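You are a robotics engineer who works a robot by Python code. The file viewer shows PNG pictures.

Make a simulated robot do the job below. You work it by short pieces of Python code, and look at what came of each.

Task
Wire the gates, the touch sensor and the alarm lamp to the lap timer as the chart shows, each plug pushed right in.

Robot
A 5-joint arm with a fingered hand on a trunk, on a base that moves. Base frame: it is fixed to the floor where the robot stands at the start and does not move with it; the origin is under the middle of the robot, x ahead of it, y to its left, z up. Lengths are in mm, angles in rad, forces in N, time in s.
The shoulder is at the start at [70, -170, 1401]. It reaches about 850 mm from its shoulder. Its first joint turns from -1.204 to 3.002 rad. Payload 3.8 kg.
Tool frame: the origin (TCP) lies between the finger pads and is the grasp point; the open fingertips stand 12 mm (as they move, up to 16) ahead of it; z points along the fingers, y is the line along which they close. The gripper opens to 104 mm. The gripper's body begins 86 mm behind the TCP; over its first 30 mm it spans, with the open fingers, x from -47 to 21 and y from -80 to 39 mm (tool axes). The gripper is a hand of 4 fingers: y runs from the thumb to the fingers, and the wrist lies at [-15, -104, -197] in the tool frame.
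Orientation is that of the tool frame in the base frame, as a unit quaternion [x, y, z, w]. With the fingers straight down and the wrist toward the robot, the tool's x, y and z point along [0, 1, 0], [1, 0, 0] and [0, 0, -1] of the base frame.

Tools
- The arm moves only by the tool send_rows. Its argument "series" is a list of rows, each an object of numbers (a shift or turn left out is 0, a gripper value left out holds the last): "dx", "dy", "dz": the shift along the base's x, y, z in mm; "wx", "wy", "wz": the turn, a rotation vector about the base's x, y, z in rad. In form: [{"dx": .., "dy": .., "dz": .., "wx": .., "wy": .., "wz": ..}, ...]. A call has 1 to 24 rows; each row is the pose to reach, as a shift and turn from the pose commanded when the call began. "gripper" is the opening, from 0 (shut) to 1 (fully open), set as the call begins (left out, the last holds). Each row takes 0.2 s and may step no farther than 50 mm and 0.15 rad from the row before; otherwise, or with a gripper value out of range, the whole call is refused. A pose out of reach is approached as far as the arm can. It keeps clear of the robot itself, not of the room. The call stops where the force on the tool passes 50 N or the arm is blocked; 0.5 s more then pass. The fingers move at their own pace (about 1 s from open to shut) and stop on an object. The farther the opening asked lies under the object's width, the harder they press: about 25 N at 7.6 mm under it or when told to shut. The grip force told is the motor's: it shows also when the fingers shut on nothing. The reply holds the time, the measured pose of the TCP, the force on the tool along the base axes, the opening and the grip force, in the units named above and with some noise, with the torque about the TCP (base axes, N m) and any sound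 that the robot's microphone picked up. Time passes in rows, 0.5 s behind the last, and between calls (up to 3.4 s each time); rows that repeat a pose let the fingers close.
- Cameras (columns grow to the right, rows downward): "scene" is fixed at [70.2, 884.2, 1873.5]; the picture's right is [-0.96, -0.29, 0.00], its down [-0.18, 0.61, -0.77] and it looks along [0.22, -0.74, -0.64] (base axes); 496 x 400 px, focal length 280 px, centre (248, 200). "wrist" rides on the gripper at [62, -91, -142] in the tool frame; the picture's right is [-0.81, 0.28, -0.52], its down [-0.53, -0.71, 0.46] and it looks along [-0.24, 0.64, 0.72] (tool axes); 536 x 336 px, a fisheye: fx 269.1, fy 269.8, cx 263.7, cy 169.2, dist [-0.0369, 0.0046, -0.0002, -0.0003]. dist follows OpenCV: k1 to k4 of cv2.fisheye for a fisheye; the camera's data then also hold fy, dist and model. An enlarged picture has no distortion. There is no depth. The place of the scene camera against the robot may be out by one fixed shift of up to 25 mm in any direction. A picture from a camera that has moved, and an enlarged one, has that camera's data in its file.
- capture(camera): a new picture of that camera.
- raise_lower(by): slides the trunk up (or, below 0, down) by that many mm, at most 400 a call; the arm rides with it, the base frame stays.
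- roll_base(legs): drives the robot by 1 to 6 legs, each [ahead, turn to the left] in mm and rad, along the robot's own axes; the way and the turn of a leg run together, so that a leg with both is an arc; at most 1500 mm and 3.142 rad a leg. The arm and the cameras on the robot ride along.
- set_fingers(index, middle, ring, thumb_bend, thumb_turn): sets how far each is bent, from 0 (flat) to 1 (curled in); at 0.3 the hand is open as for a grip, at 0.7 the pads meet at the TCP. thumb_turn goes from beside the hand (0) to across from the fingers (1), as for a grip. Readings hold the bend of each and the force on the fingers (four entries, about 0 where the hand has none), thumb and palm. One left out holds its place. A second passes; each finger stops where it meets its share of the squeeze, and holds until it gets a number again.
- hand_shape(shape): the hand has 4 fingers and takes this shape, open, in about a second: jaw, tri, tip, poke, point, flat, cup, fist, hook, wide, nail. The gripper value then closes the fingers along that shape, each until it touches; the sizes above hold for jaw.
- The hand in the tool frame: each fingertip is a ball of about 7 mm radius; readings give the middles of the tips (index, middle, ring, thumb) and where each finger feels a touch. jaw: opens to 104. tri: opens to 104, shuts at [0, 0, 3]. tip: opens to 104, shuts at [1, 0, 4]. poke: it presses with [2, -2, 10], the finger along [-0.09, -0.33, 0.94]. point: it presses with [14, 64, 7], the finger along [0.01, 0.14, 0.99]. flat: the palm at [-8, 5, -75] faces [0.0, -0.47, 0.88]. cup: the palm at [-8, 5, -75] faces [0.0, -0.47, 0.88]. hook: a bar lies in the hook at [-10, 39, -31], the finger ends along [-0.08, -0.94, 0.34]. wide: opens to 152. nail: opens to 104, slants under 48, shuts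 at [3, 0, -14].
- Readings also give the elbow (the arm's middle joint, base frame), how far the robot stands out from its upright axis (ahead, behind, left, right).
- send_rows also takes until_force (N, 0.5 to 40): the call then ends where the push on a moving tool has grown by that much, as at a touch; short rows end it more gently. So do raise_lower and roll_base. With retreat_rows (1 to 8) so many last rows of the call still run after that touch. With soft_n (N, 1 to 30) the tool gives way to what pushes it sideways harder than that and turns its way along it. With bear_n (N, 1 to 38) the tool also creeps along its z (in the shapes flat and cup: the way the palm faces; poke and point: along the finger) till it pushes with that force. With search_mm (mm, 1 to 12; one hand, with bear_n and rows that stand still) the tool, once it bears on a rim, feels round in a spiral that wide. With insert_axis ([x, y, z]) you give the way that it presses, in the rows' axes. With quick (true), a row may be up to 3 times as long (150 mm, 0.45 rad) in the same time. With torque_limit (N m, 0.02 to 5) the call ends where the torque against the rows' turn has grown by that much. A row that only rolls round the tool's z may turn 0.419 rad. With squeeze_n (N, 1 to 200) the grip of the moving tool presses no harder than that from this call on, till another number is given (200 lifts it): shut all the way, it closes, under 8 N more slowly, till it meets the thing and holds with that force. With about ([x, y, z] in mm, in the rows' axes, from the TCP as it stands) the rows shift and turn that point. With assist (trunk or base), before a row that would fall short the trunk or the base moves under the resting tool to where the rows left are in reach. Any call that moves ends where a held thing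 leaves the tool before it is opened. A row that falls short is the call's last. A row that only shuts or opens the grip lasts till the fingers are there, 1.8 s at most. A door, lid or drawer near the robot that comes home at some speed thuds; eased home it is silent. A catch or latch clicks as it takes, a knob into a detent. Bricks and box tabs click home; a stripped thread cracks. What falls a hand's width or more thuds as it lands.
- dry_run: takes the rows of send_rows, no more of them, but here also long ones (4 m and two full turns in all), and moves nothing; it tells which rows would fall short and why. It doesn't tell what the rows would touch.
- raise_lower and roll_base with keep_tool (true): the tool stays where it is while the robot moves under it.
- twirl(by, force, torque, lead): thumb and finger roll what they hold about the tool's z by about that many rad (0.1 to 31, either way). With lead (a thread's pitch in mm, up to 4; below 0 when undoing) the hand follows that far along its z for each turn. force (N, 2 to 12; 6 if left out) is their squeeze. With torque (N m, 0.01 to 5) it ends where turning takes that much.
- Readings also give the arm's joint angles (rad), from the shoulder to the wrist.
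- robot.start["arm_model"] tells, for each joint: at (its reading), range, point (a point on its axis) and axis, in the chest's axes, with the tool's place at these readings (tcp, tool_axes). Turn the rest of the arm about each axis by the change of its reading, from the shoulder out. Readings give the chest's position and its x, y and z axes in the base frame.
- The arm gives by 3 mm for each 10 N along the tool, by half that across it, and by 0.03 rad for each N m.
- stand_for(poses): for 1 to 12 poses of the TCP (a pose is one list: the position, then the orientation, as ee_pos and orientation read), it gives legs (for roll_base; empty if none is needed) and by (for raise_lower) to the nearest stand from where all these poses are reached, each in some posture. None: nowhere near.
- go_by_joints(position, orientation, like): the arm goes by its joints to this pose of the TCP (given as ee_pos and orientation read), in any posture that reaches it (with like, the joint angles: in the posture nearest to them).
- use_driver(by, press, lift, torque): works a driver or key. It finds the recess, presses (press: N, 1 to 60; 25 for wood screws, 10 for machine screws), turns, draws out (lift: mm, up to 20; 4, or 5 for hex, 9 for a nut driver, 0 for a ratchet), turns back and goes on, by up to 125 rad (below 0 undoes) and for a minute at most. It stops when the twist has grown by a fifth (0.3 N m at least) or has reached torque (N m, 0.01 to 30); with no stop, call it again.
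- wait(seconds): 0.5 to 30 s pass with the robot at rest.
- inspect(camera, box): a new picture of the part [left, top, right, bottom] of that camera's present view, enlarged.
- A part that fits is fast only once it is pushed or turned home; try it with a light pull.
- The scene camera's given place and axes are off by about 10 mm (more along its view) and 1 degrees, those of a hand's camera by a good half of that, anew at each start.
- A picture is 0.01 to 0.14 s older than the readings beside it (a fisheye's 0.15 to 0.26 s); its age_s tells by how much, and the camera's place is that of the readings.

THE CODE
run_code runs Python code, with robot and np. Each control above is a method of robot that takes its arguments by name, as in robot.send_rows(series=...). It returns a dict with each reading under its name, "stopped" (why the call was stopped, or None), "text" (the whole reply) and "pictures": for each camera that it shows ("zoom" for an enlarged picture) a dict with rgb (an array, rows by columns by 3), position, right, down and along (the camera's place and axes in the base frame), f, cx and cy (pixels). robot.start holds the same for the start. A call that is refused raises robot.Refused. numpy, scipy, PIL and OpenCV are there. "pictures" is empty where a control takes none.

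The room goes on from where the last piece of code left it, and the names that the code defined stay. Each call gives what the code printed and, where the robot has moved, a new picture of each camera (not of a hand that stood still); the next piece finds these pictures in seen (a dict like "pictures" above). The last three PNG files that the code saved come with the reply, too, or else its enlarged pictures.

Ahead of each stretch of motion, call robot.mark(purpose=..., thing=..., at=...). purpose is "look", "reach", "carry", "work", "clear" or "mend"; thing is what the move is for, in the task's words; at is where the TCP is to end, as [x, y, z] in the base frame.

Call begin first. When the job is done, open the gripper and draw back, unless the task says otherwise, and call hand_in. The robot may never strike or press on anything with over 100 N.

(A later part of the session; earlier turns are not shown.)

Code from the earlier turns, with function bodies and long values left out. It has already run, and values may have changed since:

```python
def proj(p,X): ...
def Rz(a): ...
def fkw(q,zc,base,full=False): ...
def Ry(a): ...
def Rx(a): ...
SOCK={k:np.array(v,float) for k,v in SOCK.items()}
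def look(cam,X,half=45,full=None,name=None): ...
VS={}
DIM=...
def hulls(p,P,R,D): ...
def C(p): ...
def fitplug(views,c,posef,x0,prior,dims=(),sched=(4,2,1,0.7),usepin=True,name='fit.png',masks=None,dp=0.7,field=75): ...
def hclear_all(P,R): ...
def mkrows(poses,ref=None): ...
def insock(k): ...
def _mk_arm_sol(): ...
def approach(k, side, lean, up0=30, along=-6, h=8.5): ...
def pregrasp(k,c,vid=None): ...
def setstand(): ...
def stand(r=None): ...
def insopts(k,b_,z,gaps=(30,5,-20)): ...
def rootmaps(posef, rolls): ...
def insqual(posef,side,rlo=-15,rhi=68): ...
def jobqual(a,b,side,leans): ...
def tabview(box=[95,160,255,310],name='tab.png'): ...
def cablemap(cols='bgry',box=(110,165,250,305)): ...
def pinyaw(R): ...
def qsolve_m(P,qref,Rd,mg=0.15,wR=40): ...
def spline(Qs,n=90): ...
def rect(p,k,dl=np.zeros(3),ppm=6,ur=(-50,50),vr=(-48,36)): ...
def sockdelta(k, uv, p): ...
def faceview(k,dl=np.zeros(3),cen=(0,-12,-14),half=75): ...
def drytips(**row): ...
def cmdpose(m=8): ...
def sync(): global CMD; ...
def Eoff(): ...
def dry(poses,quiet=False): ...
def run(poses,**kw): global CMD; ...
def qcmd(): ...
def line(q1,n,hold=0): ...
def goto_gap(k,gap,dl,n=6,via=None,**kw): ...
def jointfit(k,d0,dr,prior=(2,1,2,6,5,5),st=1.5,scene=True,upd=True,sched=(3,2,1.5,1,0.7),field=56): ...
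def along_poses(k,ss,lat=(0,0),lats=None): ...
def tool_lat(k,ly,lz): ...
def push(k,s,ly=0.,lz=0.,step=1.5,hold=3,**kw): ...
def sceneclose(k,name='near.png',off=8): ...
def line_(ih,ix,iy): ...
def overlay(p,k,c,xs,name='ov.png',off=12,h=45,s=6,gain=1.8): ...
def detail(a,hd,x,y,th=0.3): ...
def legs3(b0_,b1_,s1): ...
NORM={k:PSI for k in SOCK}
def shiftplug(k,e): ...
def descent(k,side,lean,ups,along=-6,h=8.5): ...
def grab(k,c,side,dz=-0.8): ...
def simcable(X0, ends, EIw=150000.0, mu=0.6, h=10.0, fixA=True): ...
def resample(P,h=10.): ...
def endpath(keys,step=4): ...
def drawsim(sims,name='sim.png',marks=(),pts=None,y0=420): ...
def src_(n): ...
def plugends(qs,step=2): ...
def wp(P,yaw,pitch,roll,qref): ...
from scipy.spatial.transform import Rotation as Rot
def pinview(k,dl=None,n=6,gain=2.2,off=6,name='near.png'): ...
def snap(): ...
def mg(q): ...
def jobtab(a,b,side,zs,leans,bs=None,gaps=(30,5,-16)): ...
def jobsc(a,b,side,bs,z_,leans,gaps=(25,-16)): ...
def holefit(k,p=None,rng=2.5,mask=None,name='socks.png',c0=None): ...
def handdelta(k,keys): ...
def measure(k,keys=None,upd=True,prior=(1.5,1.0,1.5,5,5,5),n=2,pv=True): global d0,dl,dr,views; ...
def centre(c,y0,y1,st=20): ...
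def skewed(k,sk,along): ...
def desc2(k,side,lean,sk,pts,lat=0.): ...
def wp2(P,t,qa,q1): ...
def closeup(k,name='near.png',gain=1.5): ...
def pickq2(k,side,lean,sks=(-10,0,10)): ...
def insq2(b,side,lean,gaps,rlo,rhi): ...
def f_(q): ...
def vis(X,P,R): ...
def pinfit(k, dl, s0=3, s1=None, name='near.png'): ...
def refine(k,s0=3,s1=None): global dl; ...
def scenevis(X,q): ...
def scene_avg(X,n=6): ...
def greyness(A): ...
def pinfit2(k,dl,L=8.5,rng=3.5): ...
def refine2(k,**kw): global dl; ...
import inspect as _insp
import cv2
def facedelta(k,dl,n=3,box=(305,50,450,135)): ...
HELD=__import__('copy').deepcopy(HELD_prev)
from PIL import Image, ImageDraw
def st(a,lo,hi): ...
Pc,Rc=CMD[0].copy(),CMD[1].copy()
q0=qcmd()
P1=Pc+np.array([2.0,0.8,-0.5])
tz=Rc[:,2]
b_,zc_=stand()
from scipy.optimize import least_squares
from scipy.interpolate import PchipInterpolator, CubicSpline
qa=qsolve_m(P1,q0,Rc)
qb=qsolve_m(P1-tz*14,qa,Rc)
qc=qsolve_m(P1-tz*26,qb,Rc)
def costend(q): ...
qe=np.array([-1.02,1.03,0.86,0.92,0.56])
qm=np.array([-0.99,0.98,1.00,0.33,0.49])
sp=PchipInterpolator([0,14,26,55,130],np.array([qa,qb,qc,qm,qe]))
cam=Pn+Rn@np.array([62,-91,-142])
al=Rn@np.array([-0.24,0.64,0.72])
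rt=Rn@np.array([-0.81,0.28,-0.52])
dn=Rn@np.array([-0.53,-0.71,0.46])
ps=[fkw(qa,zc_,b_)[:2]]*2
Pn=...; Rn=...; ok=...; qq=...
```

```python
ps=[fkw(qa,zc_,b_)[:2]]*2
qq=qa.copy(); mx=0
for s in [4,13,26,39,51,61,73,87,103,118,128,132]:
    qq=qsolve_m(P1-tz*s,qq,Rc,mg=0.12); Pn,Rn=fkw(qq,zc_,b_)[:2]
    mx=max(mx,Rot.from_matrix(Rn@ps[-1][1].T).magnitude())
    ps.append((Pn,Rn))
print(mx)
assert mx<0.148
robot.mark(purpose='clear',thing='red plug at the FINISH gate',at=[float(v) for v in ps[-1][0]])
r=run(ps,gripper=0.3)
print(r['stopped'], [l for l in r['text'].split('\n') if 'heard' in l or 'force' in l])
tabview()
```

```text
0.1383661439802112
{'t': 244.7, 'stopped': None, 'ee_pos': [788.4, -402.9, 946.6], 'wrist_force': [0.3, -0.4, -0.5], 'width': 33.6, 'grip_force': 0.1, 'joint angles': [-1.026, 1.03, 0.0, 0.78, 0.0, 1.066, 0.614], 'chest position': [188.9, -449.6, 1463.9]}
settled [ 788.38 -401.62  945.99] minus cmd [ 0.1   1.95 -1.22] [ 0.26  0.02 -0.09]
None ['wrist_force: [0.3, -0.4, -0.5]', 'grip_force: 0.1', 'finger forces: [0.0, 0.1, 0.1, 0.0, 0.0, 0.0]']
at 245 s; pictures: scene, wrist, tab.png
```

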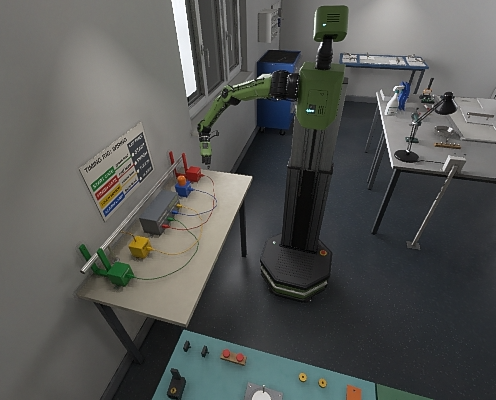

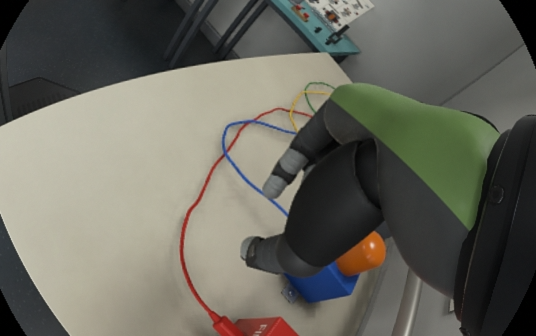

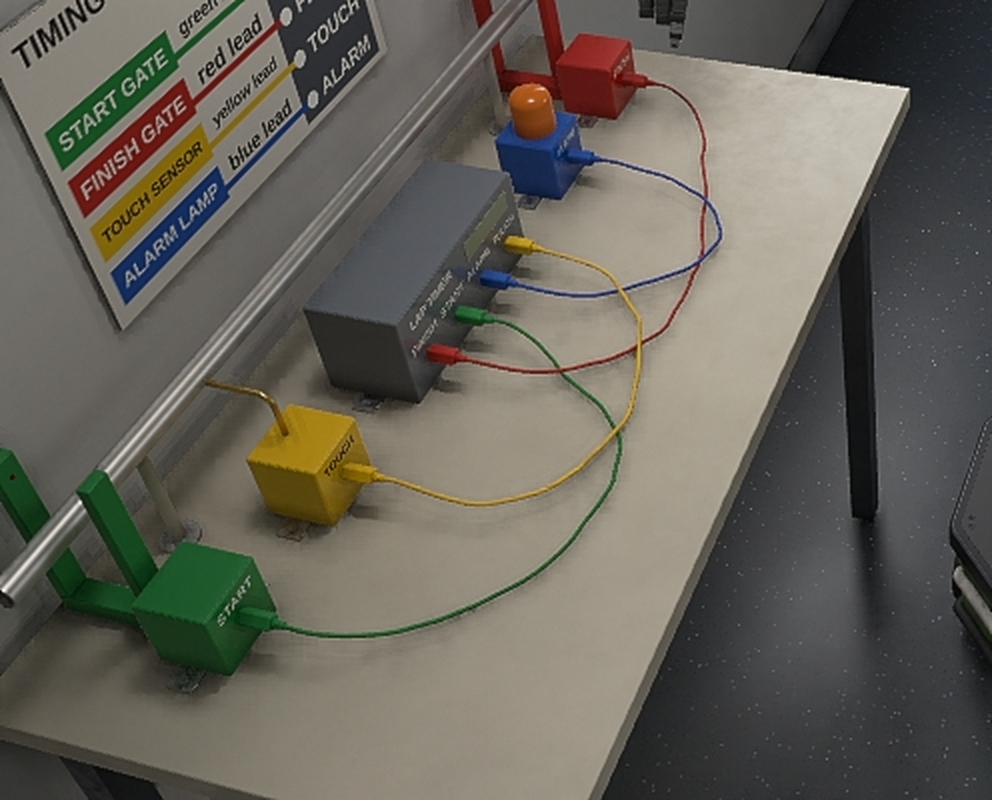

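```python
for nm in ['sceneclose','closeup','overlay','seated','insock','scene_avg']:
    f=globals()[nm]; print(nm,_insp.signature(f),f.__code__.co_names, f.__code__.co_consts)
tiles=[]
for kk in ['START','TOUCHs','tF','tS','tA','tT','ALARM','FINISH']:
    try:
        sceneclose(kk,name='t_.png')
        tiles.append(Image.open('t_.png').convert('RGB').copy())
    except Exception as e:
        print(kk,e)
print([t.size for t in tiles])
W=480
sh=Image.new('RGB',(W*4,W*2))
for i,t in enumerate(tiles):
    sh.paste(t.resize((W,int(W*t.size[1]/t.size[0]))),((i%4)*W,(i//4)*W))
sh.save('all8.png')
```

```text
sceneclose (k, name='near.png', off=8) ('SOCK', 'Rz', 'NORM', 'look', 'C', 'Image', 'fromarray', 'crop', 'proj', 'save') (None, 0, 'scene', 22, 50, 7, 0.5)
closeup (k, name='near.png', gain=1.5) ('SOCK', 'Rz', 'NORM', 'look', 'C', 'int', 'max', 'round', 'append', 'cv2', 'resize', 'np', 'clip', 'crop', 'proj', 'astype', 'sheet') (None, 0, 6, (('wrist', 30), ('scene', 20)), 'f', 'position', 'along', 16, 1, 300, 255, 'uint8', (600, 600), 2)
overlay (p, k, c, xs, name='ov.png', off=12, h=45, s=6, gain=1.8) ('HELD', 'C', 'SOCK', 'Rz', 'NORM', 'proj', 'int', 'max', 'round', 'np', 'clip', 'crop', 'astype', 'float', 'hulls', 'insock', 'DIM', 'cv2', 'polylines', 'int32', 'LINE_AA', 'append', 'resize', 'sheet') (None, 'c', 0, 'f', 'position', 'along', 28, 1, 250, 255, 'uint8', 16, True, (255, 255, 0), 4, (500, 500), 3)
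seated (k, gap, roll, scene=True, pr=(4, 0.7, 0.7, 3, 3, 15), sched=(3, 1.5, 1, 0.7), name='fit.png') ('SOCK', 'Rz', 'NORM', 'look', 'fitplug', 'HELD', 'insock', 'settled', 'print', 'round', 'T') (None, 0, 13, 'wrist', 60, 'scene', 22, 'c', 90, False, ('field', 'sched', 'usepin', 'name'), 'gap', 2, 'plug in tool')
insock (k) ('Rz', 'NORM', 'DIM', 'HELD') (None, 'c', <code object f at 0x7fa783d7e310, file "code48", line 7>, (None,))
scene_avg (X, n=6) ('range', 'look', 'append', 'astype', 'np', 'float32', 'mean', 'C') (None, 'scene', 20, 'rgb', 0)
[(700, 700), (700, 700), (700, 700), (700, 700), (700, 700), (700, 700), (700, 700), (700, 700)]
at 245 s; pictures: t_.png, all8.png
```

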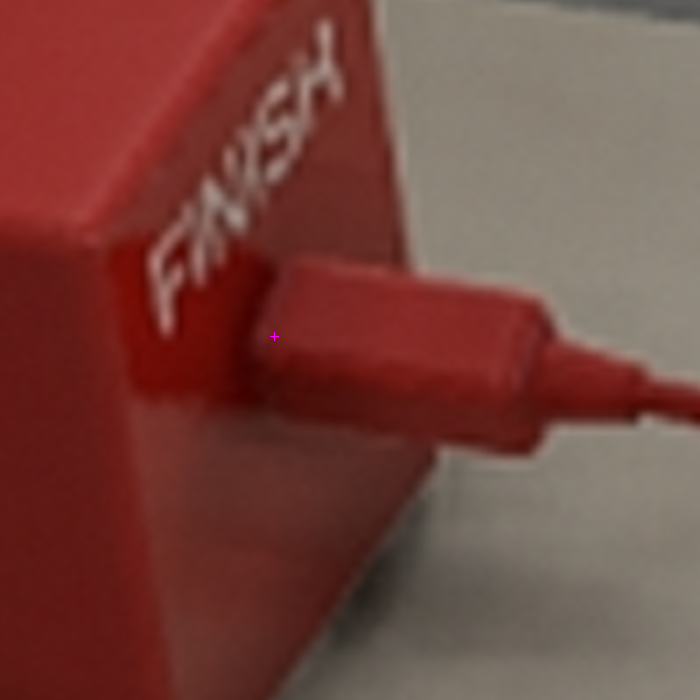

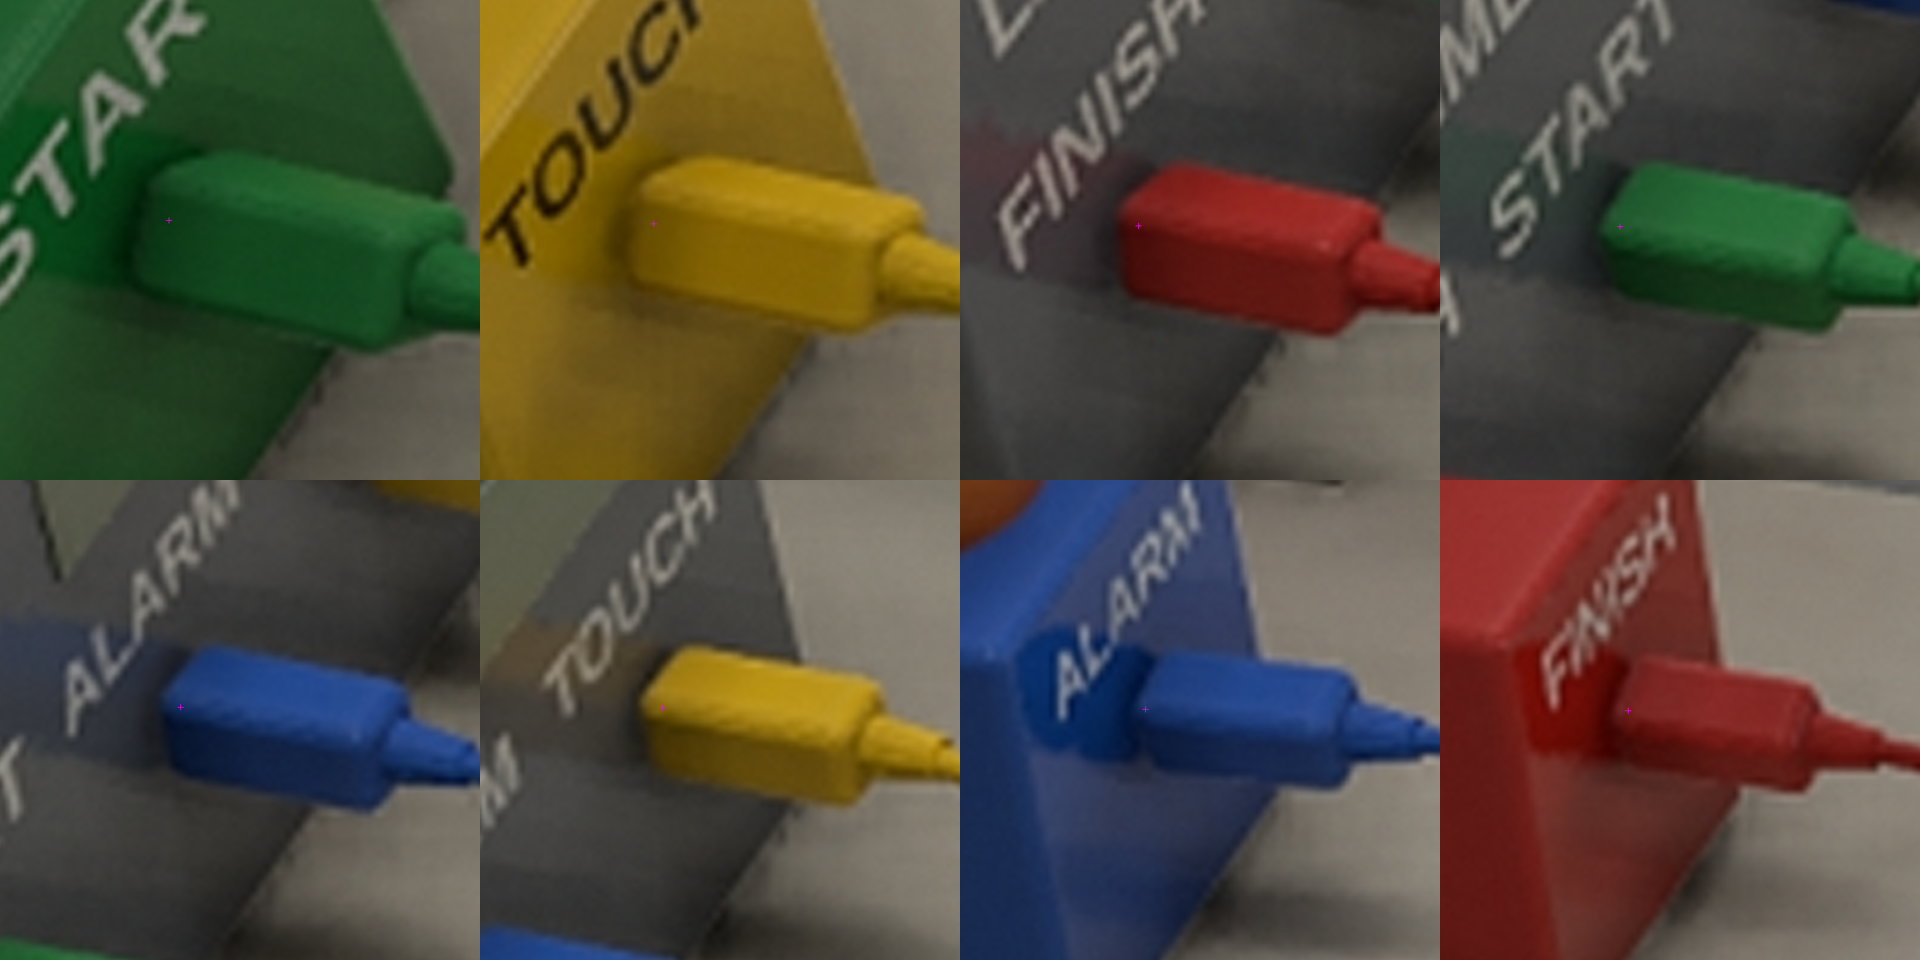

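```python
print(DIM, HELD.keys() if isinstance(HELD,dict) else HELD)
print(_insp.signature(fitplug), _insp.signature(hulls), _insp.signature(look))
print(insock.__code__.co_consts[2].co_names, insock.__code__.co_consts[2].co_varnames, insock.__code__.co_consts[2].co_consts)
big=[(n,type(v).__name__,len(v)) for n,v in globals().items() if isinstance(v,(list,dict)) and len(v)>0 and not n.startswith('_')]
print(big)
import glob,os
print(sorted(os.listdir('.')))
```

```text
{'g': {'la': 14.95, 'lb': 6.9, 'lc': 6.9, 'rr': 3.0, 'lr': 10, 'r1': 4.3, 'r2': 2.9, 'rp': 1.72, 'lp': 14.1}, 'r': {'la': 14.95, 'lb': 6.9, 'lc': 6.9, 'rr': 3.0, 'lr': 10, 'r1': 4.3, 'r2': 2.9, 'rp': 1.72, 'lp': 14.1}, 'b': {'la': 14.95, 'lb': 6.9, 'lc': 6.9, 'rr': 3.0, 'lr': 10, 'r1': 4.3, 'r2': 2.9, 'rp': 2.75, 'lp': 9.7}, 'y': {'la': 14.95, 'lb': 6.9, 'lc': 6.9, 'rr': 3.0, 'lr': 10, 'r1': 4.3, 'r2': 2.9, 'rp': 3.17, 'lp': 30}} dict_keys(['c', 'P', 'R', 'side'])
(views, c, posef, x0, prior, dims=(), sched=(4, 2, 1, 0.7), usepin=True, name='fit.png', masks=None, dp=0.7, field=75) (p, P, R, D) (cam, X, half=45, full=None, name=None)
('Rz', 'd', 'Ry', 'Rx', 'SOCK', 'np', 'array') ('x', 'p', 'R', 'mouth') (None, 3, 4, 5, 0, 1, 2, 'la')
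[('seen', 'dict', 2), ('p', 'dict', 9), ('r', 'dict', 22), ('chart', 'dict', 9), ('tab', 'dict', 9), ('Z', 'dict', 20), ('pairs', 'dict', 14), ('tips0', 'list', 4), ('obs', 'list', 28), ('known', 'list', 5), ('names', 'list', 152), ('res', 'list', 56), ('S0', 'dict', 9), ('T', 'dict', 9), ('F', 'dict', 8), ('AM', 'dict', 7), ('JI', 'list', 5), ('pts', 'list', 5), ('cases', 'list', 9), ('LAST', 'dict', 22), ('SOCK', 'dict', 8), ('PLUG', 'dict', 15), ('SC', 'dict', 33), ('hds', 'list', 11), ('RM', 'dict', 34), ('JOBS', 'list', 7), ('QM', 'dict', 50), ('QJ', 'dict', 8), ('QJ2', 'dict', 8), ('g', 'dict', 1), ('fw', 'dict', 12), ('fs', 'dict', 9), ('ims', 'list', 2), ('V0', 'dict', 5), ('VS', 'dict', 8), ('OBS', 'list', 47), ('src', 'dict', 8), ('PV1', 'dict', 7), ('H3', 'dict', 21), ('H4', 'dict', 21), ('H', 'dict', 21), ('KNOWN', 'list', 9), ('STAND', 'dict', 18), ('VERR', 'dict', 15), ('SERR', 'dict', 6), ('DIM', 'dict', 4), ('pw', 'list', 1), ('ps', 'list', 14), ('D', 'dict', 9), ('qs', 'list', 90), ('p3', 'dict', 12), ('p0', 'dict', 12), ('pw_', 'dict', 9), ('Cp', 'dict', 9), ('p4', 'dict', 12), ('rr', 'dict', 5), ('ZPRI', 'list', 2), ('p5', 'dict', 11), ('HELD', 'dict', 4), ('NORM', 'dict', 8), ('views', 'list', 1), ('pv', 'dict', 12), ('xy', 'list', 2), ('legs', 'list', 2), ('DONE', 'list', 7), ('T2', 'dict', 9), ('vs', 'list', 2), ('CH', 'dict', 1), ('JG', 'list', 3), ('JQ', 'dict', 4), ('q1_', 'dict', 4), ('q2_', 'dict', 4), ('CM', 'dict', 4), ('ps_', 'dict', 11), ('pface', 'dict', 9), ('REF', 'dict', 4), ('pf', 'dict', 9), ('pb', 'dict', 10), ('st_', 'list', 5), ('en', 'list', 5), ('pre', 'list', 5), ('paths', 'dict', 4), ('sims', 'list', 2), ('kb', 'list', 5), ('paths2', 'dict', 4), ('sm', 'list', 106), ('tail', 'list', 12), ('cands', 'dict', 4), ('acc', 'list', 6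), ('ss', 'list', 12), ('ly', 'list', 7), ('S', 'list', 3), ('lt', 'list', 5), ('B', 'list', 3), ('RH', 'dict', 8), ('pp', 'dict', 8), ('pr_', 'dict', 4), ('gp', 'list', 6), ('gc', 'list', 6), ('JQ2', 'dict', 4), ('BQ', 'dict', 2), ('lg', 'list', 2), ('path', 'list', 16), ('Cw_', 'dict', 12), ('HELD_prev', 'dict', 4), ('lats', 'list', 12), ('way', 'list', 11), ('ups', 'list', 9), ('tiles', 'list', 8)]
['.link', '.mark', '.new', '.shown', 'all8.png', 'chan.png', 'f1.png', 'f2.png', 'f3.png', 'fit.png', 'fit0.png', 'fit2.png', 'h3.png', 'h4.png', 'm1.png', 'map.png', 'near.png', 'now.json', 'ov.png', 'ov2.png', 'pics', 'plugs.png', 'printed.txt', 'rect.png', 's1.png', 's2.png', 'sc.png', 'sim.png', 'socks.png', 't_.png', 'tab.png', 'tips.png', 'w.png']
at 245 s; pictures: none, as the robot has not moved
```

```python
def ispic(v): return isinstance(v,dict) and 'rgb' in v
for nm in ['Z','VS','V0','src','SC','PV1','STAND','CM']:
    dd=globals()[nm]
    print(nm,[(kk,(round(float(v['f'])),np.round(v['position']).astype(int).tolist(),v['rgb'].shape[:2]) if ispic(v) else type(v).__name__) for kk,v in dd.items()][:24])
```

```text
Z [('s_timer', (1866, [70, 884, 1874], (400, 496))), ('s_left', (1493, [70, 884, 1874], (400, 496))), ('s_right', (1736, [70, 884, 1874], (400, 496))), ('w_right', (847, [366, -351, 1170], (536, 536))), ('w_timer', (723, [366, -351, 1170], (536, 536))), ('w_plugs', (1555, [366, -351, 1170], (536, 536))), ('s_hand', (2113, [70, 884, 1874], (400, 496))), ('w_hand', (538, [366, -351, 1170], (536, 536))), ('s_floor', (408, [70, 884, 1874], (400, 496))), ('s_plugsL', (1400, [70, 884, 1874], (400, 496))), ('s_start', (1400, [70, 884, 1874], (400, 496))), ('s_teal', (694, [70, 884, 1874], (400, 496))), ('s_hand2', (2113, [70, 884, 1874], (400, 496))), ('w_hand2',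 (538, [366, -351, 1169], (536, 536))), ('s_chest', (659, [70, 884, 1874], (400, 496))), ('s_base', (896, [70, 884, 1874], (400, 496))), ('s_leg', (800, [70, 884, 1874], (400, 496))), ('s_hand3', (2240, [70, 884, 1874], (400, 496))), ('s_hand4', (1866, [70, 884, 1874], (400, 496))), ('s_tab2', (747, [70, 884, 1874], (400, 496)))]
VS [('START', (2800, [70, 884, 1874], (400, 496))), ('TOUCHs', (2800, [70, 884, 1874], (400, 496))), ('tF', (2800, [70, 884, 1874], (400, 496))), ('tS', (2800, [70, 884, 1874], (400, 496))), ('tA', (2800, [70, 884, 1874], (400, 496))), ('tT', (2800, [70, 884, 1874], (400, 496))), ('ALARM', (2800, [70, 884, 1874], (400, 496))), ('FINISH', (2800, [70, 884, 1874], (400, 496)))]
V0 [('FINISH', (2000, [366, -351, 1169], (536, 536))), ('ALARM', (2000, [366, -351, 1169], (536, 536))), ('tT', (1611, [366, -351, 1169], (536, 536))), ('tA', (1509, [366, -351, 1169], (536, 536))), ('tS', (1398, [366, -351, 1169], (536, 536)))]
src [('START', (2800, [70, 884, 1874], (400, 496))), ('TOUCHs', (2800, [70, 884, 1874], (400, 496))), ('tF', (2800, [70, 884, 1874], (400, 496))), ('tS', (2800, [70, 884, 1874], (400, 496))), ('tA', (2800, [70, 884, 1874], (400, 496))), ('tT', (2800, [70, 884, 1874], (400, 496))), ('ALARM', (2800, [70, 884, 1874], (400, 496))), ('FINISH', (2800, [70, 884, 1874], (400, 496)))]
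SC [(('gL', 1, 10), 'ndarray'), (('gL', 1, 20), 'ndarray'), (('gR', 1, 10), 'ndarray'), (('gR', 1, 20), 'ndarray'), (('gR', -1, 40), 'ndarray'), (('rL', 1, 10), 'ndarray'), (('rL', 1, 20), 'ndarray'), (('rR', 1, 10), 'ndarray'), (('rR', 1, 20), 'ndarray'), (('rR', -1, 40), 'ndarray'), (('bL', 1, 10), 'ndarray'), (('bL', 1, 20), 'ndarray'), (('bR', 1, 10), 'ndarray'), (('bR', 1, 20), 'ndarray'), (('bR', -1, 40), 'ndarray'), (('yL', 1, 10), 'ndarray'), (('yL', 1, 20), 'ndarray'), (('yR', 1, 10), 'ndarray'), (('yR', 1, 20), 'ndarray'), (('yR', -1, 40), 'ndarray'), (('START', 1, 15), 'ndarray'), (('TOUCHs', 1, 15), 'ndarray'), (('tF', 1, 15), 'ndarray'), (('tS', 1, 15), 'ndarray')]
PV1 [('gL', (1813, [588, -163, 1170], (536, 536))), ('bL', (361, [588, -163, 1170], (536, 536))), ('rL', (317, [588, -163, 1170], (536, 536))), ('yL', (990, [588, -163, 1170], (536, 536))), ('bR', (2000, [588, -163, 1170], (536, 536))), ('gR', (1952, [588, -163, 1170], (536, 536))), ('rR', (2000, [588, -163, 1170], (536, 536)))]
STAND [('w0', 'str'), ('w1', 'str'), ('w2', 'str'), ('w3', 'str'), ('w4', 'str'), ('w6', 'str'), ('w7', 'str'), ('w8', 'str'), ('w9', 'str'), ('w10', 'str'), ('w11', 'str'), ('w12', 'str'), ('w13', 'str'), ('w14', 'str'), ('w15', 'str'), ('w16', 'str'), ('w17', 'str'), ('w18', 'str')]
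CM [('b', 'ndarray'), ('g', 'ndarray'), ('r', 'ndarray'), ('y', 'ndarray')]
at 245 s; pictures: none, as the robot has not moved
```

```python
from scipy.ndimage import gaussian_filter, map_coordinates
COL={'START':'g','TOUCHs':'y','tF':'r','tS':'g','tA':'b','tT':'y','ALARM':'b','FINISH':'r'}
HO={}
tl=[]
for kk in COL:
    p_=VS[kk]; c_=C(p_); u=np.array(proj(c_,np.array(SOCK[kk])))[:2]
    g_=gaussian_filter(p_['rgb'].astype(float),(0.8,0.8,0))
    x0,y0=int(round(u[0])),int(round(u[1]))
    w=g_[y0-9:y0+10,x0-9:x0+10]
    tl.append(cv2.resize(np.clip(p_['rgb'][y0-12:y0+13,x0-12:x0+13].astype(float)*1.6,0,255).astype(np.uint8),(400,400),interpolation=cv2.INTER_CUBIC))
    cv2.drawMarker(tl[-1],(int((u[0]-x0+12.5)*16),int((u[1]-y0+12.5)*16)),(255,0,255),cv2.MARKER_CROSS,14,1)
    print(kk,np.round(u,2),[np.round(np.array(proj(c_,np.array(SOCK[kk])+e))[:2]-u,2) for e in np.eye(3)])
Image.fromarray(np.vstack([np.hstack(tl[:4]),np.hstack(tl[4:])])).save('holes.png')
```

```text
START [242.11 194.35] [array([-1.9 , -0.58]), array([-1.41,  1.83]), array([-0.67, -1.34])]
TOUCHs [244.72 203.29] [array([-1.77, -0.48]), array([-1.19,  1.53]), array([-0.52, -1.35])]
tF [243.39 199.74] [array([-1.66, -0.4 ]), array([-1.02,  1.3 ]), array([-0.41, -1.35])]
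tS [244.49 198.11] [array([-1.62, -0.38]), array([-0.96,  1.23]), array([-0.38, -1.34])]
tA [252.91 200.31] [array([-1.59, -0.36]), array([-0.92,  1.16]), array([-0.35, -1.33])]
tT [248.87 196.02] [array([-1.56, -0.34]), array([-0.87,  1.11]), array([-0.32, -1.32])]
ALARM [243.59 202.88] [array([-1.47, -0.29]), array([-0.76,  0.96]), array([-0.25, -1.3 ])]
FINISH [248.24 197.69] [array([-1.39, -0.25]), array([-0.67,  0.84]), array([-0.2 , -1.26])]
at 245 s; pictures: holes.png
```

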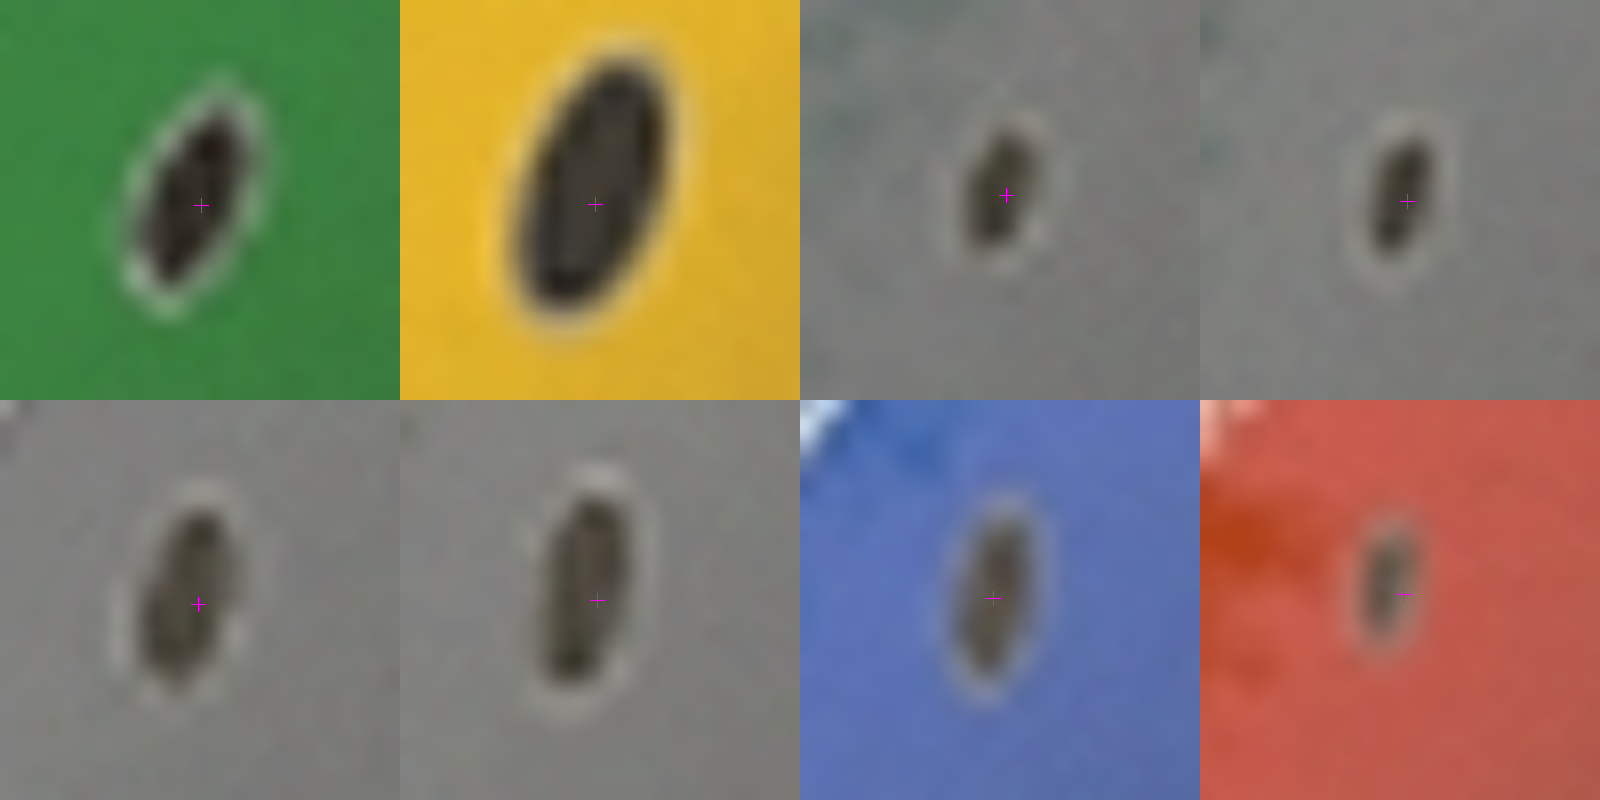

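```python
HOF={'START':(-9,-7),'TOUCHs':(-2,-17),'tF':(-5,-4),'tS':(-6,-4),'tA':(-10,-5),'tT':(-12,-9),'ALARM':(0,-2),'FINISH':(-14,-6)}
from scipy.optimize import minimize
def plugpose(kk,x):
    gap,yaw,pit,rol=x
    R=Rz(NORM[kk]+np.radians(yaw))@Ry(np.radians(pit))@Rx(np.radians(rol))
    mouth=np.array(SOCK[kk])-Rz(NORM[kk])[:,0]*gap
    return mouth-R[:,0]*DIM[COL[kk]]['la'],R
AV={}
for kk in COL:
    X=np.array(SOCK[kk])-Rz(NORM[kk])[:,0]*15
    acc_=[]
    for i in range(6):
        p_=look('scene',X,22); acc_.append(p_['rgb'].astype(float))
    AV[kk]=(p_,np.mean(acc_,0))
p_,im_=AV['ALARM']; print(p_['f'],im_.shape)
h_=hulls(C(p_),*plugpose('ALARM',(0,0,0,0)),DIM['b'])
print(type(h_),[np.array(x).shape for x in h_])
```

```text
2545.1 (400, 496, 3)
<class 'list'> [(31, 2), (34, 2), (36, 2)]
at 245 s; pictures: 2472_zoom.png, 2474_zoom.png, 2476_zoom.png
```

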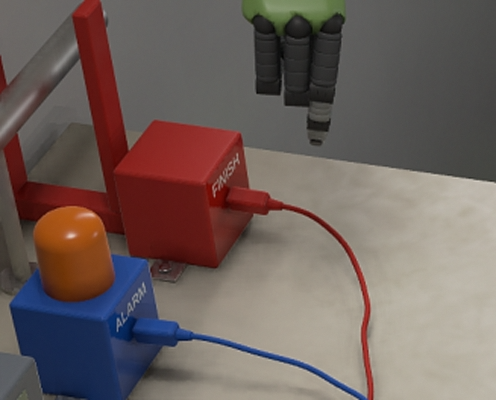

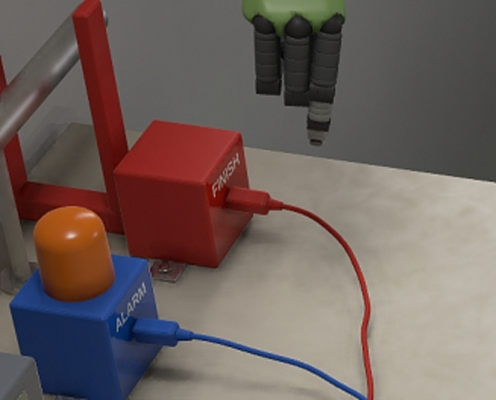

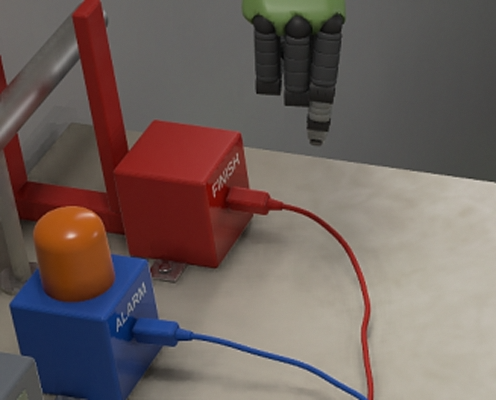

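```python
from matplotlib.path import Path as _P if False else None
```

```text
Traceback (most recent call last):
  File "code235", line 1
    from matplotlib.path import Path as _P if False else None
                                           ^^
SyntaxError: invalid syntax
at 245 s; pictures: none, as the robot has not moved
```

```python
def outl(kk,x):
    p_,im_=AV[kk]
    off=np.array(HOF[kk])/16*p_['f']/2800
    hs=hulls(C(p_),*plugpose(kk,x),DIM[COL[kk]])
    return [np.array(h)+off for h in hs[:2]]
def edgepts(hs):
    P_=[];N_=[];L_=[]
    for i,h in enumerate(hs):
        o=hs[1-i].astype(np.float32).reshape(-1,1,2); cen_=h.mean(0)
        for a,b in zip(h,np.roll(h,-1,0)):
            L=np.linalg.norm(b-a)
            if L<1e-6: continue
            n=max(1,int(np.ceil(L/0.7))); t=(b-a)/L; nn=np.array([t[1],-t[0]])
            if nn@(a-cen_)<0: nn=-nn
            for j in range(n):
                pt=a+(b-a)*(j+.5)/n
                if cv2.pointPolygonTest(o,(float(pt[0]),float(pt[1])),True)<-0.3:
                    P_.append(pt);N_.append(nn);L_.append(L/n)
    return np.array(P_),np.array(N_),np.array(L_)
FIT={};tl=[]
for kk in COL:
    p_,im_=AV[kk]; g_=gaussian_filter(im_,(0.6,0.6,0))
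    def sc(x):
        P_,N_,L_=edgepts(outl(kk,x))
        a=np.stack([map_coordinates(g_[...,c],(P_+0.7*N_).T[::-1],order=1) for c in range(3)],1)
        b=np.stack([map_coordinates(g_[...,c],(P_-0.7*N_).T[::-1],order=1) for c in range(3)],1)
        return -(np.linalg.norm(a-b,axis=1)*L_).sum()/L_.sum()
    bst=None
    for rol in (-30,-15,0,15,30,45):
        for yw in (-3,3):
            x0=np.array([0.3,yw,0,rol],float)
            o=minimize(lambda x:sc(x)+0.01*x[2]**2+0.003*x[1]**2,x0,method='Nelder-Mead',options=dict(initial_simplex=np.vstack([x0,x0+np.diag([0.8,2,2,8])]),maxfev=160))
            if bst is None or o.fun<bst.fun: bst=o
    FIT[kk]=bst.x; print(kk,np.round(bst.x,2),round(bst.fun,1))
    hs=outl(kk,bst.x); cc=np.vstack(hs).mean(0).astype(int); hh=45; s_=5
    t_=cv2.resize(np.clip(im_[cc[1]-hh:cc[1]+hh,cc[0]-hh:cc[0]+hh]*1.4,0,255).astype(np.uint8),None,fx=s_,fy=s_,interpolation=cv2.INTER_CUBIC)
    for h in hs: cv2.polylines(t_,[np.int32(((h-cc+hh+0.5)*s_-0.5)*16)],True,(255,255,255),1,cv2.LINE_AA,4)
    tl.append(t_)
Image.fromarray(np.vstack([np.hstack(tl[:4]),np.hstack(tl[4:])])).save('fits8.png')
```

```text
START [  0.31   0.67  -1.13 -46.07] -25.5
TOUCHs [ 0.58  0.08  0.51 34.88] -28.9
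tF [ 0.7  -1.03 -0.06 15.58] -37.9
tS [ 0.88  0.6  -1.01 -1.47] -34.8
tA [ 0.59 -0.15 -1.19  3.92] -37.9
tT [ 0.62 -0.24 -0.86  2.38] -43.9
ALARM [ 1.14  2.6   1.39 -9.29] -40.2
FINISH [  0.82  -0.9   -0.52 -23.48] -45.0
at 245 s; pictures: fits8.png
```

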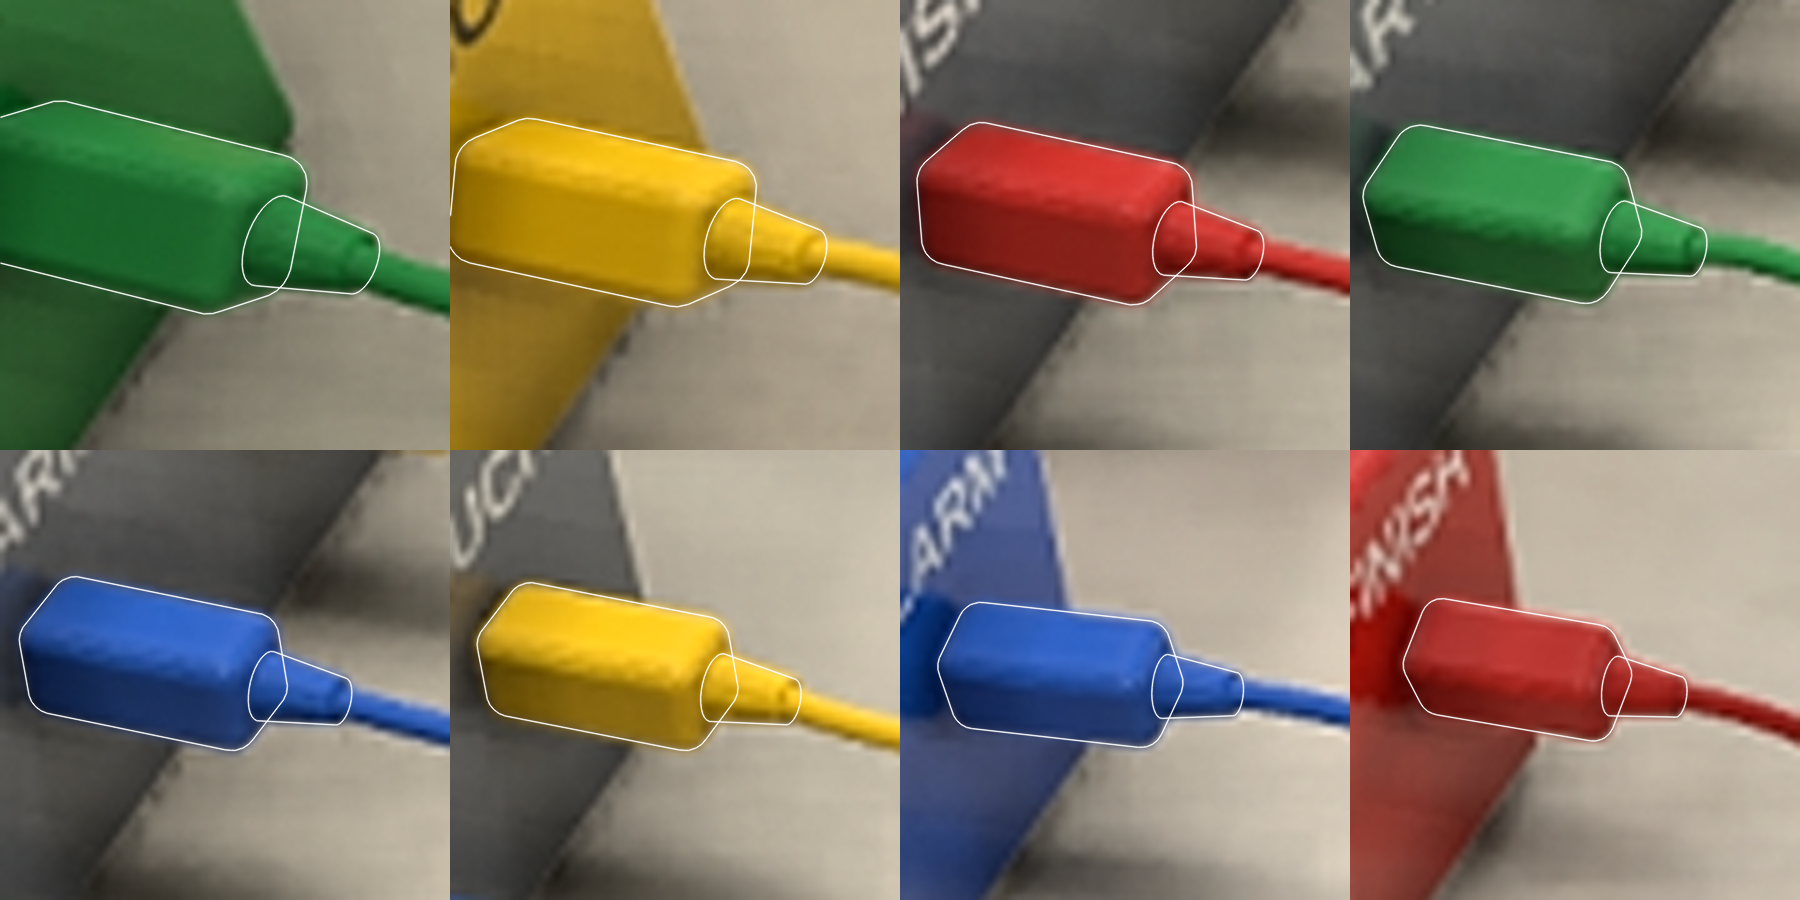

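```python
def boxov(kk,half=35,depth=70,zt=36.5,s_=4,hh=(110,95)):
    p_,im_=AV[kk]; c_=C(p_); off=np.array(HOF[kk])/16*p_['f']/2800
    B_=Rz(NORM[kk]); S0_=np.array(SOCK[kk])
    pr=lambda x,y,z: np.array(proj(c_,S0_+B_@np.array([x,y,z])))[:2]+off
    zb=-37.5
    segs=[((0,half,zt),(0,-half,zt)),((0,half,zt),(depth,half,zt)),((0,half,zt),(0,half,zb)),((0,-half,zt),(0,-half,zb)),((0,half,zb),(depth,half,zb)),((0,half,zb),(0,-half,zb)),((depth,half,zt),(depth,half,zb)),((0,0,0),(-80,0,0)),((0,0,0),(60,0,0))]
    cc=pr(10,5,0).astype(int)
    t_=cv2.resize(np.clip(im_[cc[1]-hh[1]:cc[1]+hh[1],cc[0]-hh[0]:cc[0]+hh[0]]*1.5,0,255).astype(np.uint8),None,fx=s_,fy=s_,interpolation=cv2.INTER_CUBIC)
    for a,b in segs:
        A_=np.int32(((pr(*a)-cc+np.array(hh)+0.5)*s_-0.5)*16);Bb=np.int32(((pr(*b)-cc+np.array(hh)+0.5)*s_-0.5)*16)
        cv2.line(t_,tuple(int(v) for v in A_),tuple(int(v) for v in Bb),(255,255,255),1,cv2.LINE_AA,4)
    return t_
Image.fromarray(np.hstack([boxov('ALARM'),boxov('FINISH')])).save('boxes.png')
```

```text
at 245 s; pictures: boxes.png
```

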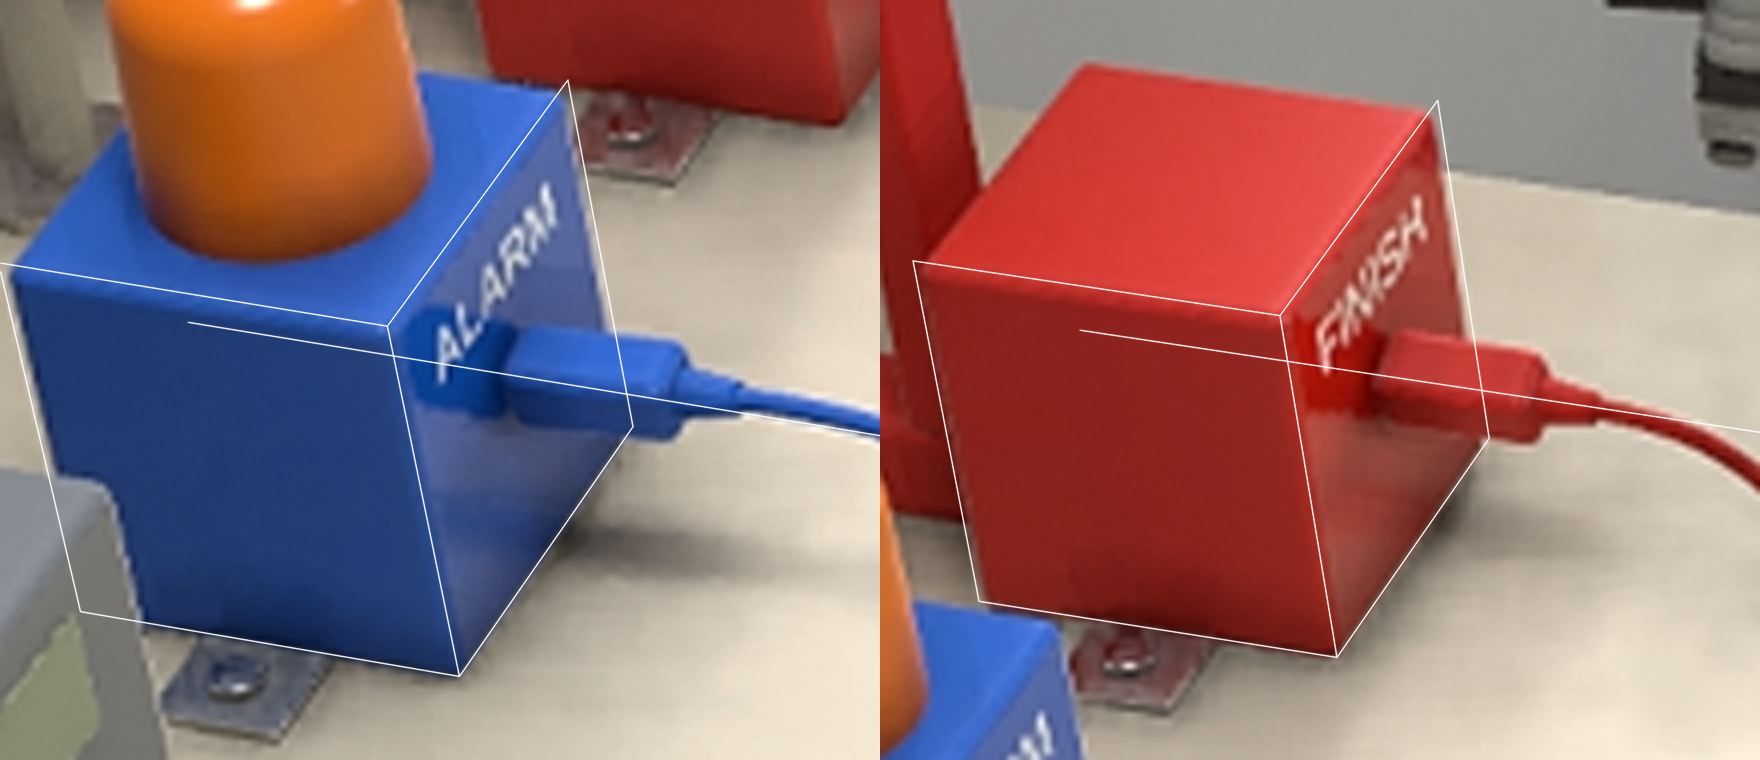

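```python
fl=sorted(os.listdir('pics'))
print(len(fl), fl[:6], fl[-4:])
z=[f for f in fl if 'zoom' in f and f.endswith('.png')]
print(len(z))
if z:
    im0=Image.open('pics/'+z[0]); print(im0.info)
```

```text
4484 ['000_scene.json', '000_scene.png', '000_wrist.json', '000_wrist.png', '001_scene.json', '001_scene.png'] ['997_scene.json', '997_scene.png', '997_wrist.json', '997_wrist.png']
825
{}
at 245 s; pictures: none, as the robot has not moved
```

```python
import json
print(open('pics/'+z[5].replace('.png','.json')).read()[:700])
zs=sorted(z,key=lambda f:int(f.split('_')[0]))
L_=[]
for f in zs:
    j=json.load(open('pics/'+f.replace('.png','.json')))
    try:
        pos=np.array(j['position']); v=np.array(SOCK['ALARM'])-pos
        zz=v@np.array(j['along'])
        if zz<=0: continue
        u=(j['cx']+j['f']*(v@np.array(j['right']))/zz, j['cy']+j['f']*(v@np.array(j['down']))/zz)
        w_,h_=Image.open('pics/'+f).size
        if 20<u[0]<w_-20 and 20<u[1]<h_-20 and j['f']/zz>0.9:
            L_.append((f,'S' if pos[2]>1800 else 'W',round(j['f']/zz,1),np.round(u).astype(int).tolist()))
    except Exception as e:
        print(f,e); break
print(len(L_)); print([(a.split('_')[0],b,c) for a,b,c,_ in L_])
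```

```text
{"position": [365.9, -351.4, 1169.5], "right": [0.2753, -0.8106, 0.5168], "down": [-0.7139, -0.5325, -0.4549], "along": [0.644, -0.2437, -0.7252], "f": 847.0, "cx": 282.9, "cy": 654.0, "age_s": 0.249}
137
[('004', 'S', np.float64(1.1)), ('006', 'S', np.float64(1.0)), ('007', 'W', np.float64(1.6)), ('026', 'W', np.float64(3.7)), ('035', 'S', np.float64(1.7)), ('036', 'S', np.float64(1.7)), ('037', 'S', np.float64(1.7)), ('047', 'W', np.float64(4.6)), ('064', 'S', np.float64(1.1)), ('082', 'W', np.float64(1.3)), ('286', 'W', np.float64(6.1)), ('297', 'S', np.float64(1.7)), ('321', 'S', np.float64(1.7)), ('338', 'W', np.float64(5.6)), ('378', 'W', np.float64(8.7)), ('382', 'S', np.float64(0.9)), ('404', 'W', np.float64(8.3)), ('410', 'W', np.float64(4.5)), ('412', 'S', np.float64(1.5)), ('421', 'W', np.float64(4.5)), ('423', 'S', np.float64(1.5)), ('425', 'W', np.float64(4.0)), ('434', 'W', np.float64(3.2)), ('437', 'W', np.float64(4.6)), ('439', 'S', np.float64(1.5)), ('472', 'W', np.float64(8.4)), ('475', 'W', np.float64(4.6)), ('477', 'S', np.float64(1.5)), ('483', 'W', np.float64(7.2)), ('485', 'S', np.float64(1.5)), ('487', 'W', np.float64(4.1)), ('493', 'W', np.float64(4.0)), ('496', 'W', np.float64(8.5)), ('498', 'S', np.float64(1.5)), ('504', 'S', np.float64(1.5)), ('511', 'S', np.float64(1.5)), ('518', 'S', np.float64(1.5)), ('526', 'W', np.float64(4.1)), ('529', 'W', np.float64(8.8)), ('537', 'S', np.float64(1.5)), ('539', 'W', np.float64(6.8)), ('564', 'S', np.float64(1.7)), ('566', 'W', np.float64(6.2)), ('603', 'S', np.float64(0.9)), ('607', 'S', np.float64(0.9)), ('1129', 'S', np.float64(0.9)), ('1386', 'S', np.float64(0.9)), ('1590', 'S', np.float64(0.9)), ('1799', 'S', np.float64(0.9)), ('1825', 'S', np.float64(0.9)), ('1886', 'S', np.float64(1.5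)), ('1891', 'S', np.float64(1.5)), ('1893', 'S', np.float64(1.7)), ('1895', 'S', np.float64(1.7)), ('1897', 'S', np.float64(1.7)), ('1899', 'S', np.float64(1.7)), ('1901', 'S', np.float64(1.7)), ('1903', 'S', np.float64(1.7)), ('1913', 'S', np.float64(1.5)), ('1917', 'S', np.float64(1.7)), ('1919', 'S', np.float64(1.7)), ('1921', 'S', np.float64(1.7)), ('1923', 'S', np.float64(1.7)), ('1925', 'S', np.float64(1.7)), ('1927', 'S', np.float64(1.7)), ('1930', 'S', np.float64(1.7)), ('1932', 'S', np.float64(1.7)), ('1934', 'S', np.float64(1.7)), ('1936', 'S', np.float64(1.7)), ('1938', 'S', np.float64(1.7)), ('1940', 'S', np.float64(1.7)), ('1951', 'S', np.float64(1.7)), ('1953', 'S', np.float64(1.7)), ('1955', 'S', np.float64(1.7)), ('1957', 'S', np.float64(1.7)), ('1959', 'S', np.float64(1.7)), ('1961', 'S', np.float64(1.7)), ('1969', 'S', np.float64(1.5)), ('1974', 'S', np.float64(1.5)), ('1978', 'S', np.float64(1.7)), ('1980', 'S', np.float64(1.7)), ('1982', 'S', np.float64(1.7)), ('1984', 'S', np.float64(1.7)), ('1986', 'S', np.float64(1.7)), ('1988', 'S', np.float64(1.7)), ('1991', 'S', np.float64(1.7)), ('1993', 'S', np.float64(1.7)), ('1995', 'S', np.float64(1.7)), ('1997', 'S', np.float64(1.7)), ('1999', 'S', np.float64(1.7)), ('2001', 'S', np.float64(1.7)), ('2017', 'S', np.float64(1.7)), ('2019', 'S', np.float64(1.7)), ('2021', 'S', np.float64(1.7)), ('2023', 'S', np.float64(1.7)), ('2025', 'S', np.float64(1.7)), ('2027', 'S', np.float64(1.7)), ('2033', 'S', np.float64(1.7)), ('2035', 'S', np.float64(1.7)), ('2037', 'S', np.float64(1.7)), ('2039', 'S', np.float64(1.7)), ('2041', 'S', np.float64(1.7)), ('2043', 'S', np.float64(1.7)), ('2049', 'S', np.float64(1.7)), ('2051', 'S', np.float64(1.7)), ('2053', 'S', np.float64(1.7)), ('2055', 'S', np.float64(1.7)), ('2057',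 'S', np.float64(1.7)), ('2059', 'S', np.float64(1.7)), ('2065', 'S', np.float64(1.7)), ('2067', 'S', np.float64(1.7)), ('2069', 'S', np.float64(1.7)), ('2071', 'S', np.float64(1.7)), ('2073', 'S', np.float64(1.7)), ('2075', 'S', np.float64(1.7)), ('2091', 'S', np.float64(1.7)), ('2376', 'S', np.float64(1.5)), ('2378', 'S', np.float64(1.5)), ('2380', 'S', np.float64(1.5)), ('2442', 'S', np.float64(1.5)), ('2444', 'S', np.float64(1.5)), ('2446', 'S', np.float64(1.5)), ('2448', 'S', np.float64(1.5)), ('2450', 'S', np.float64(1.5)), ('2452', 'S', np.float64(1.5)), ('2454', 'S', np.float64(1.5)), ('2456', 'S', np.float64(1.5)), ('2458', 'S', np.float64(1.5)), ('2460', 'S', np.float64(1.5)), ('2462', 'S', np.float64(1.5)), ('2464', 'S', np.float64(1.5)), ('2466', 'S', np.float64(1.5)), ('2468', 'S', np.float64(1.5)), ('2470', 'S', np.float64(1.5)), ('2472', 'S', np.float64(1.5)), ('2474', 'S', np.float64(1.5)), ('2476', 'S', np.float64(1.5))]
at 245 s; pictures: none, as the robot has not moved
```

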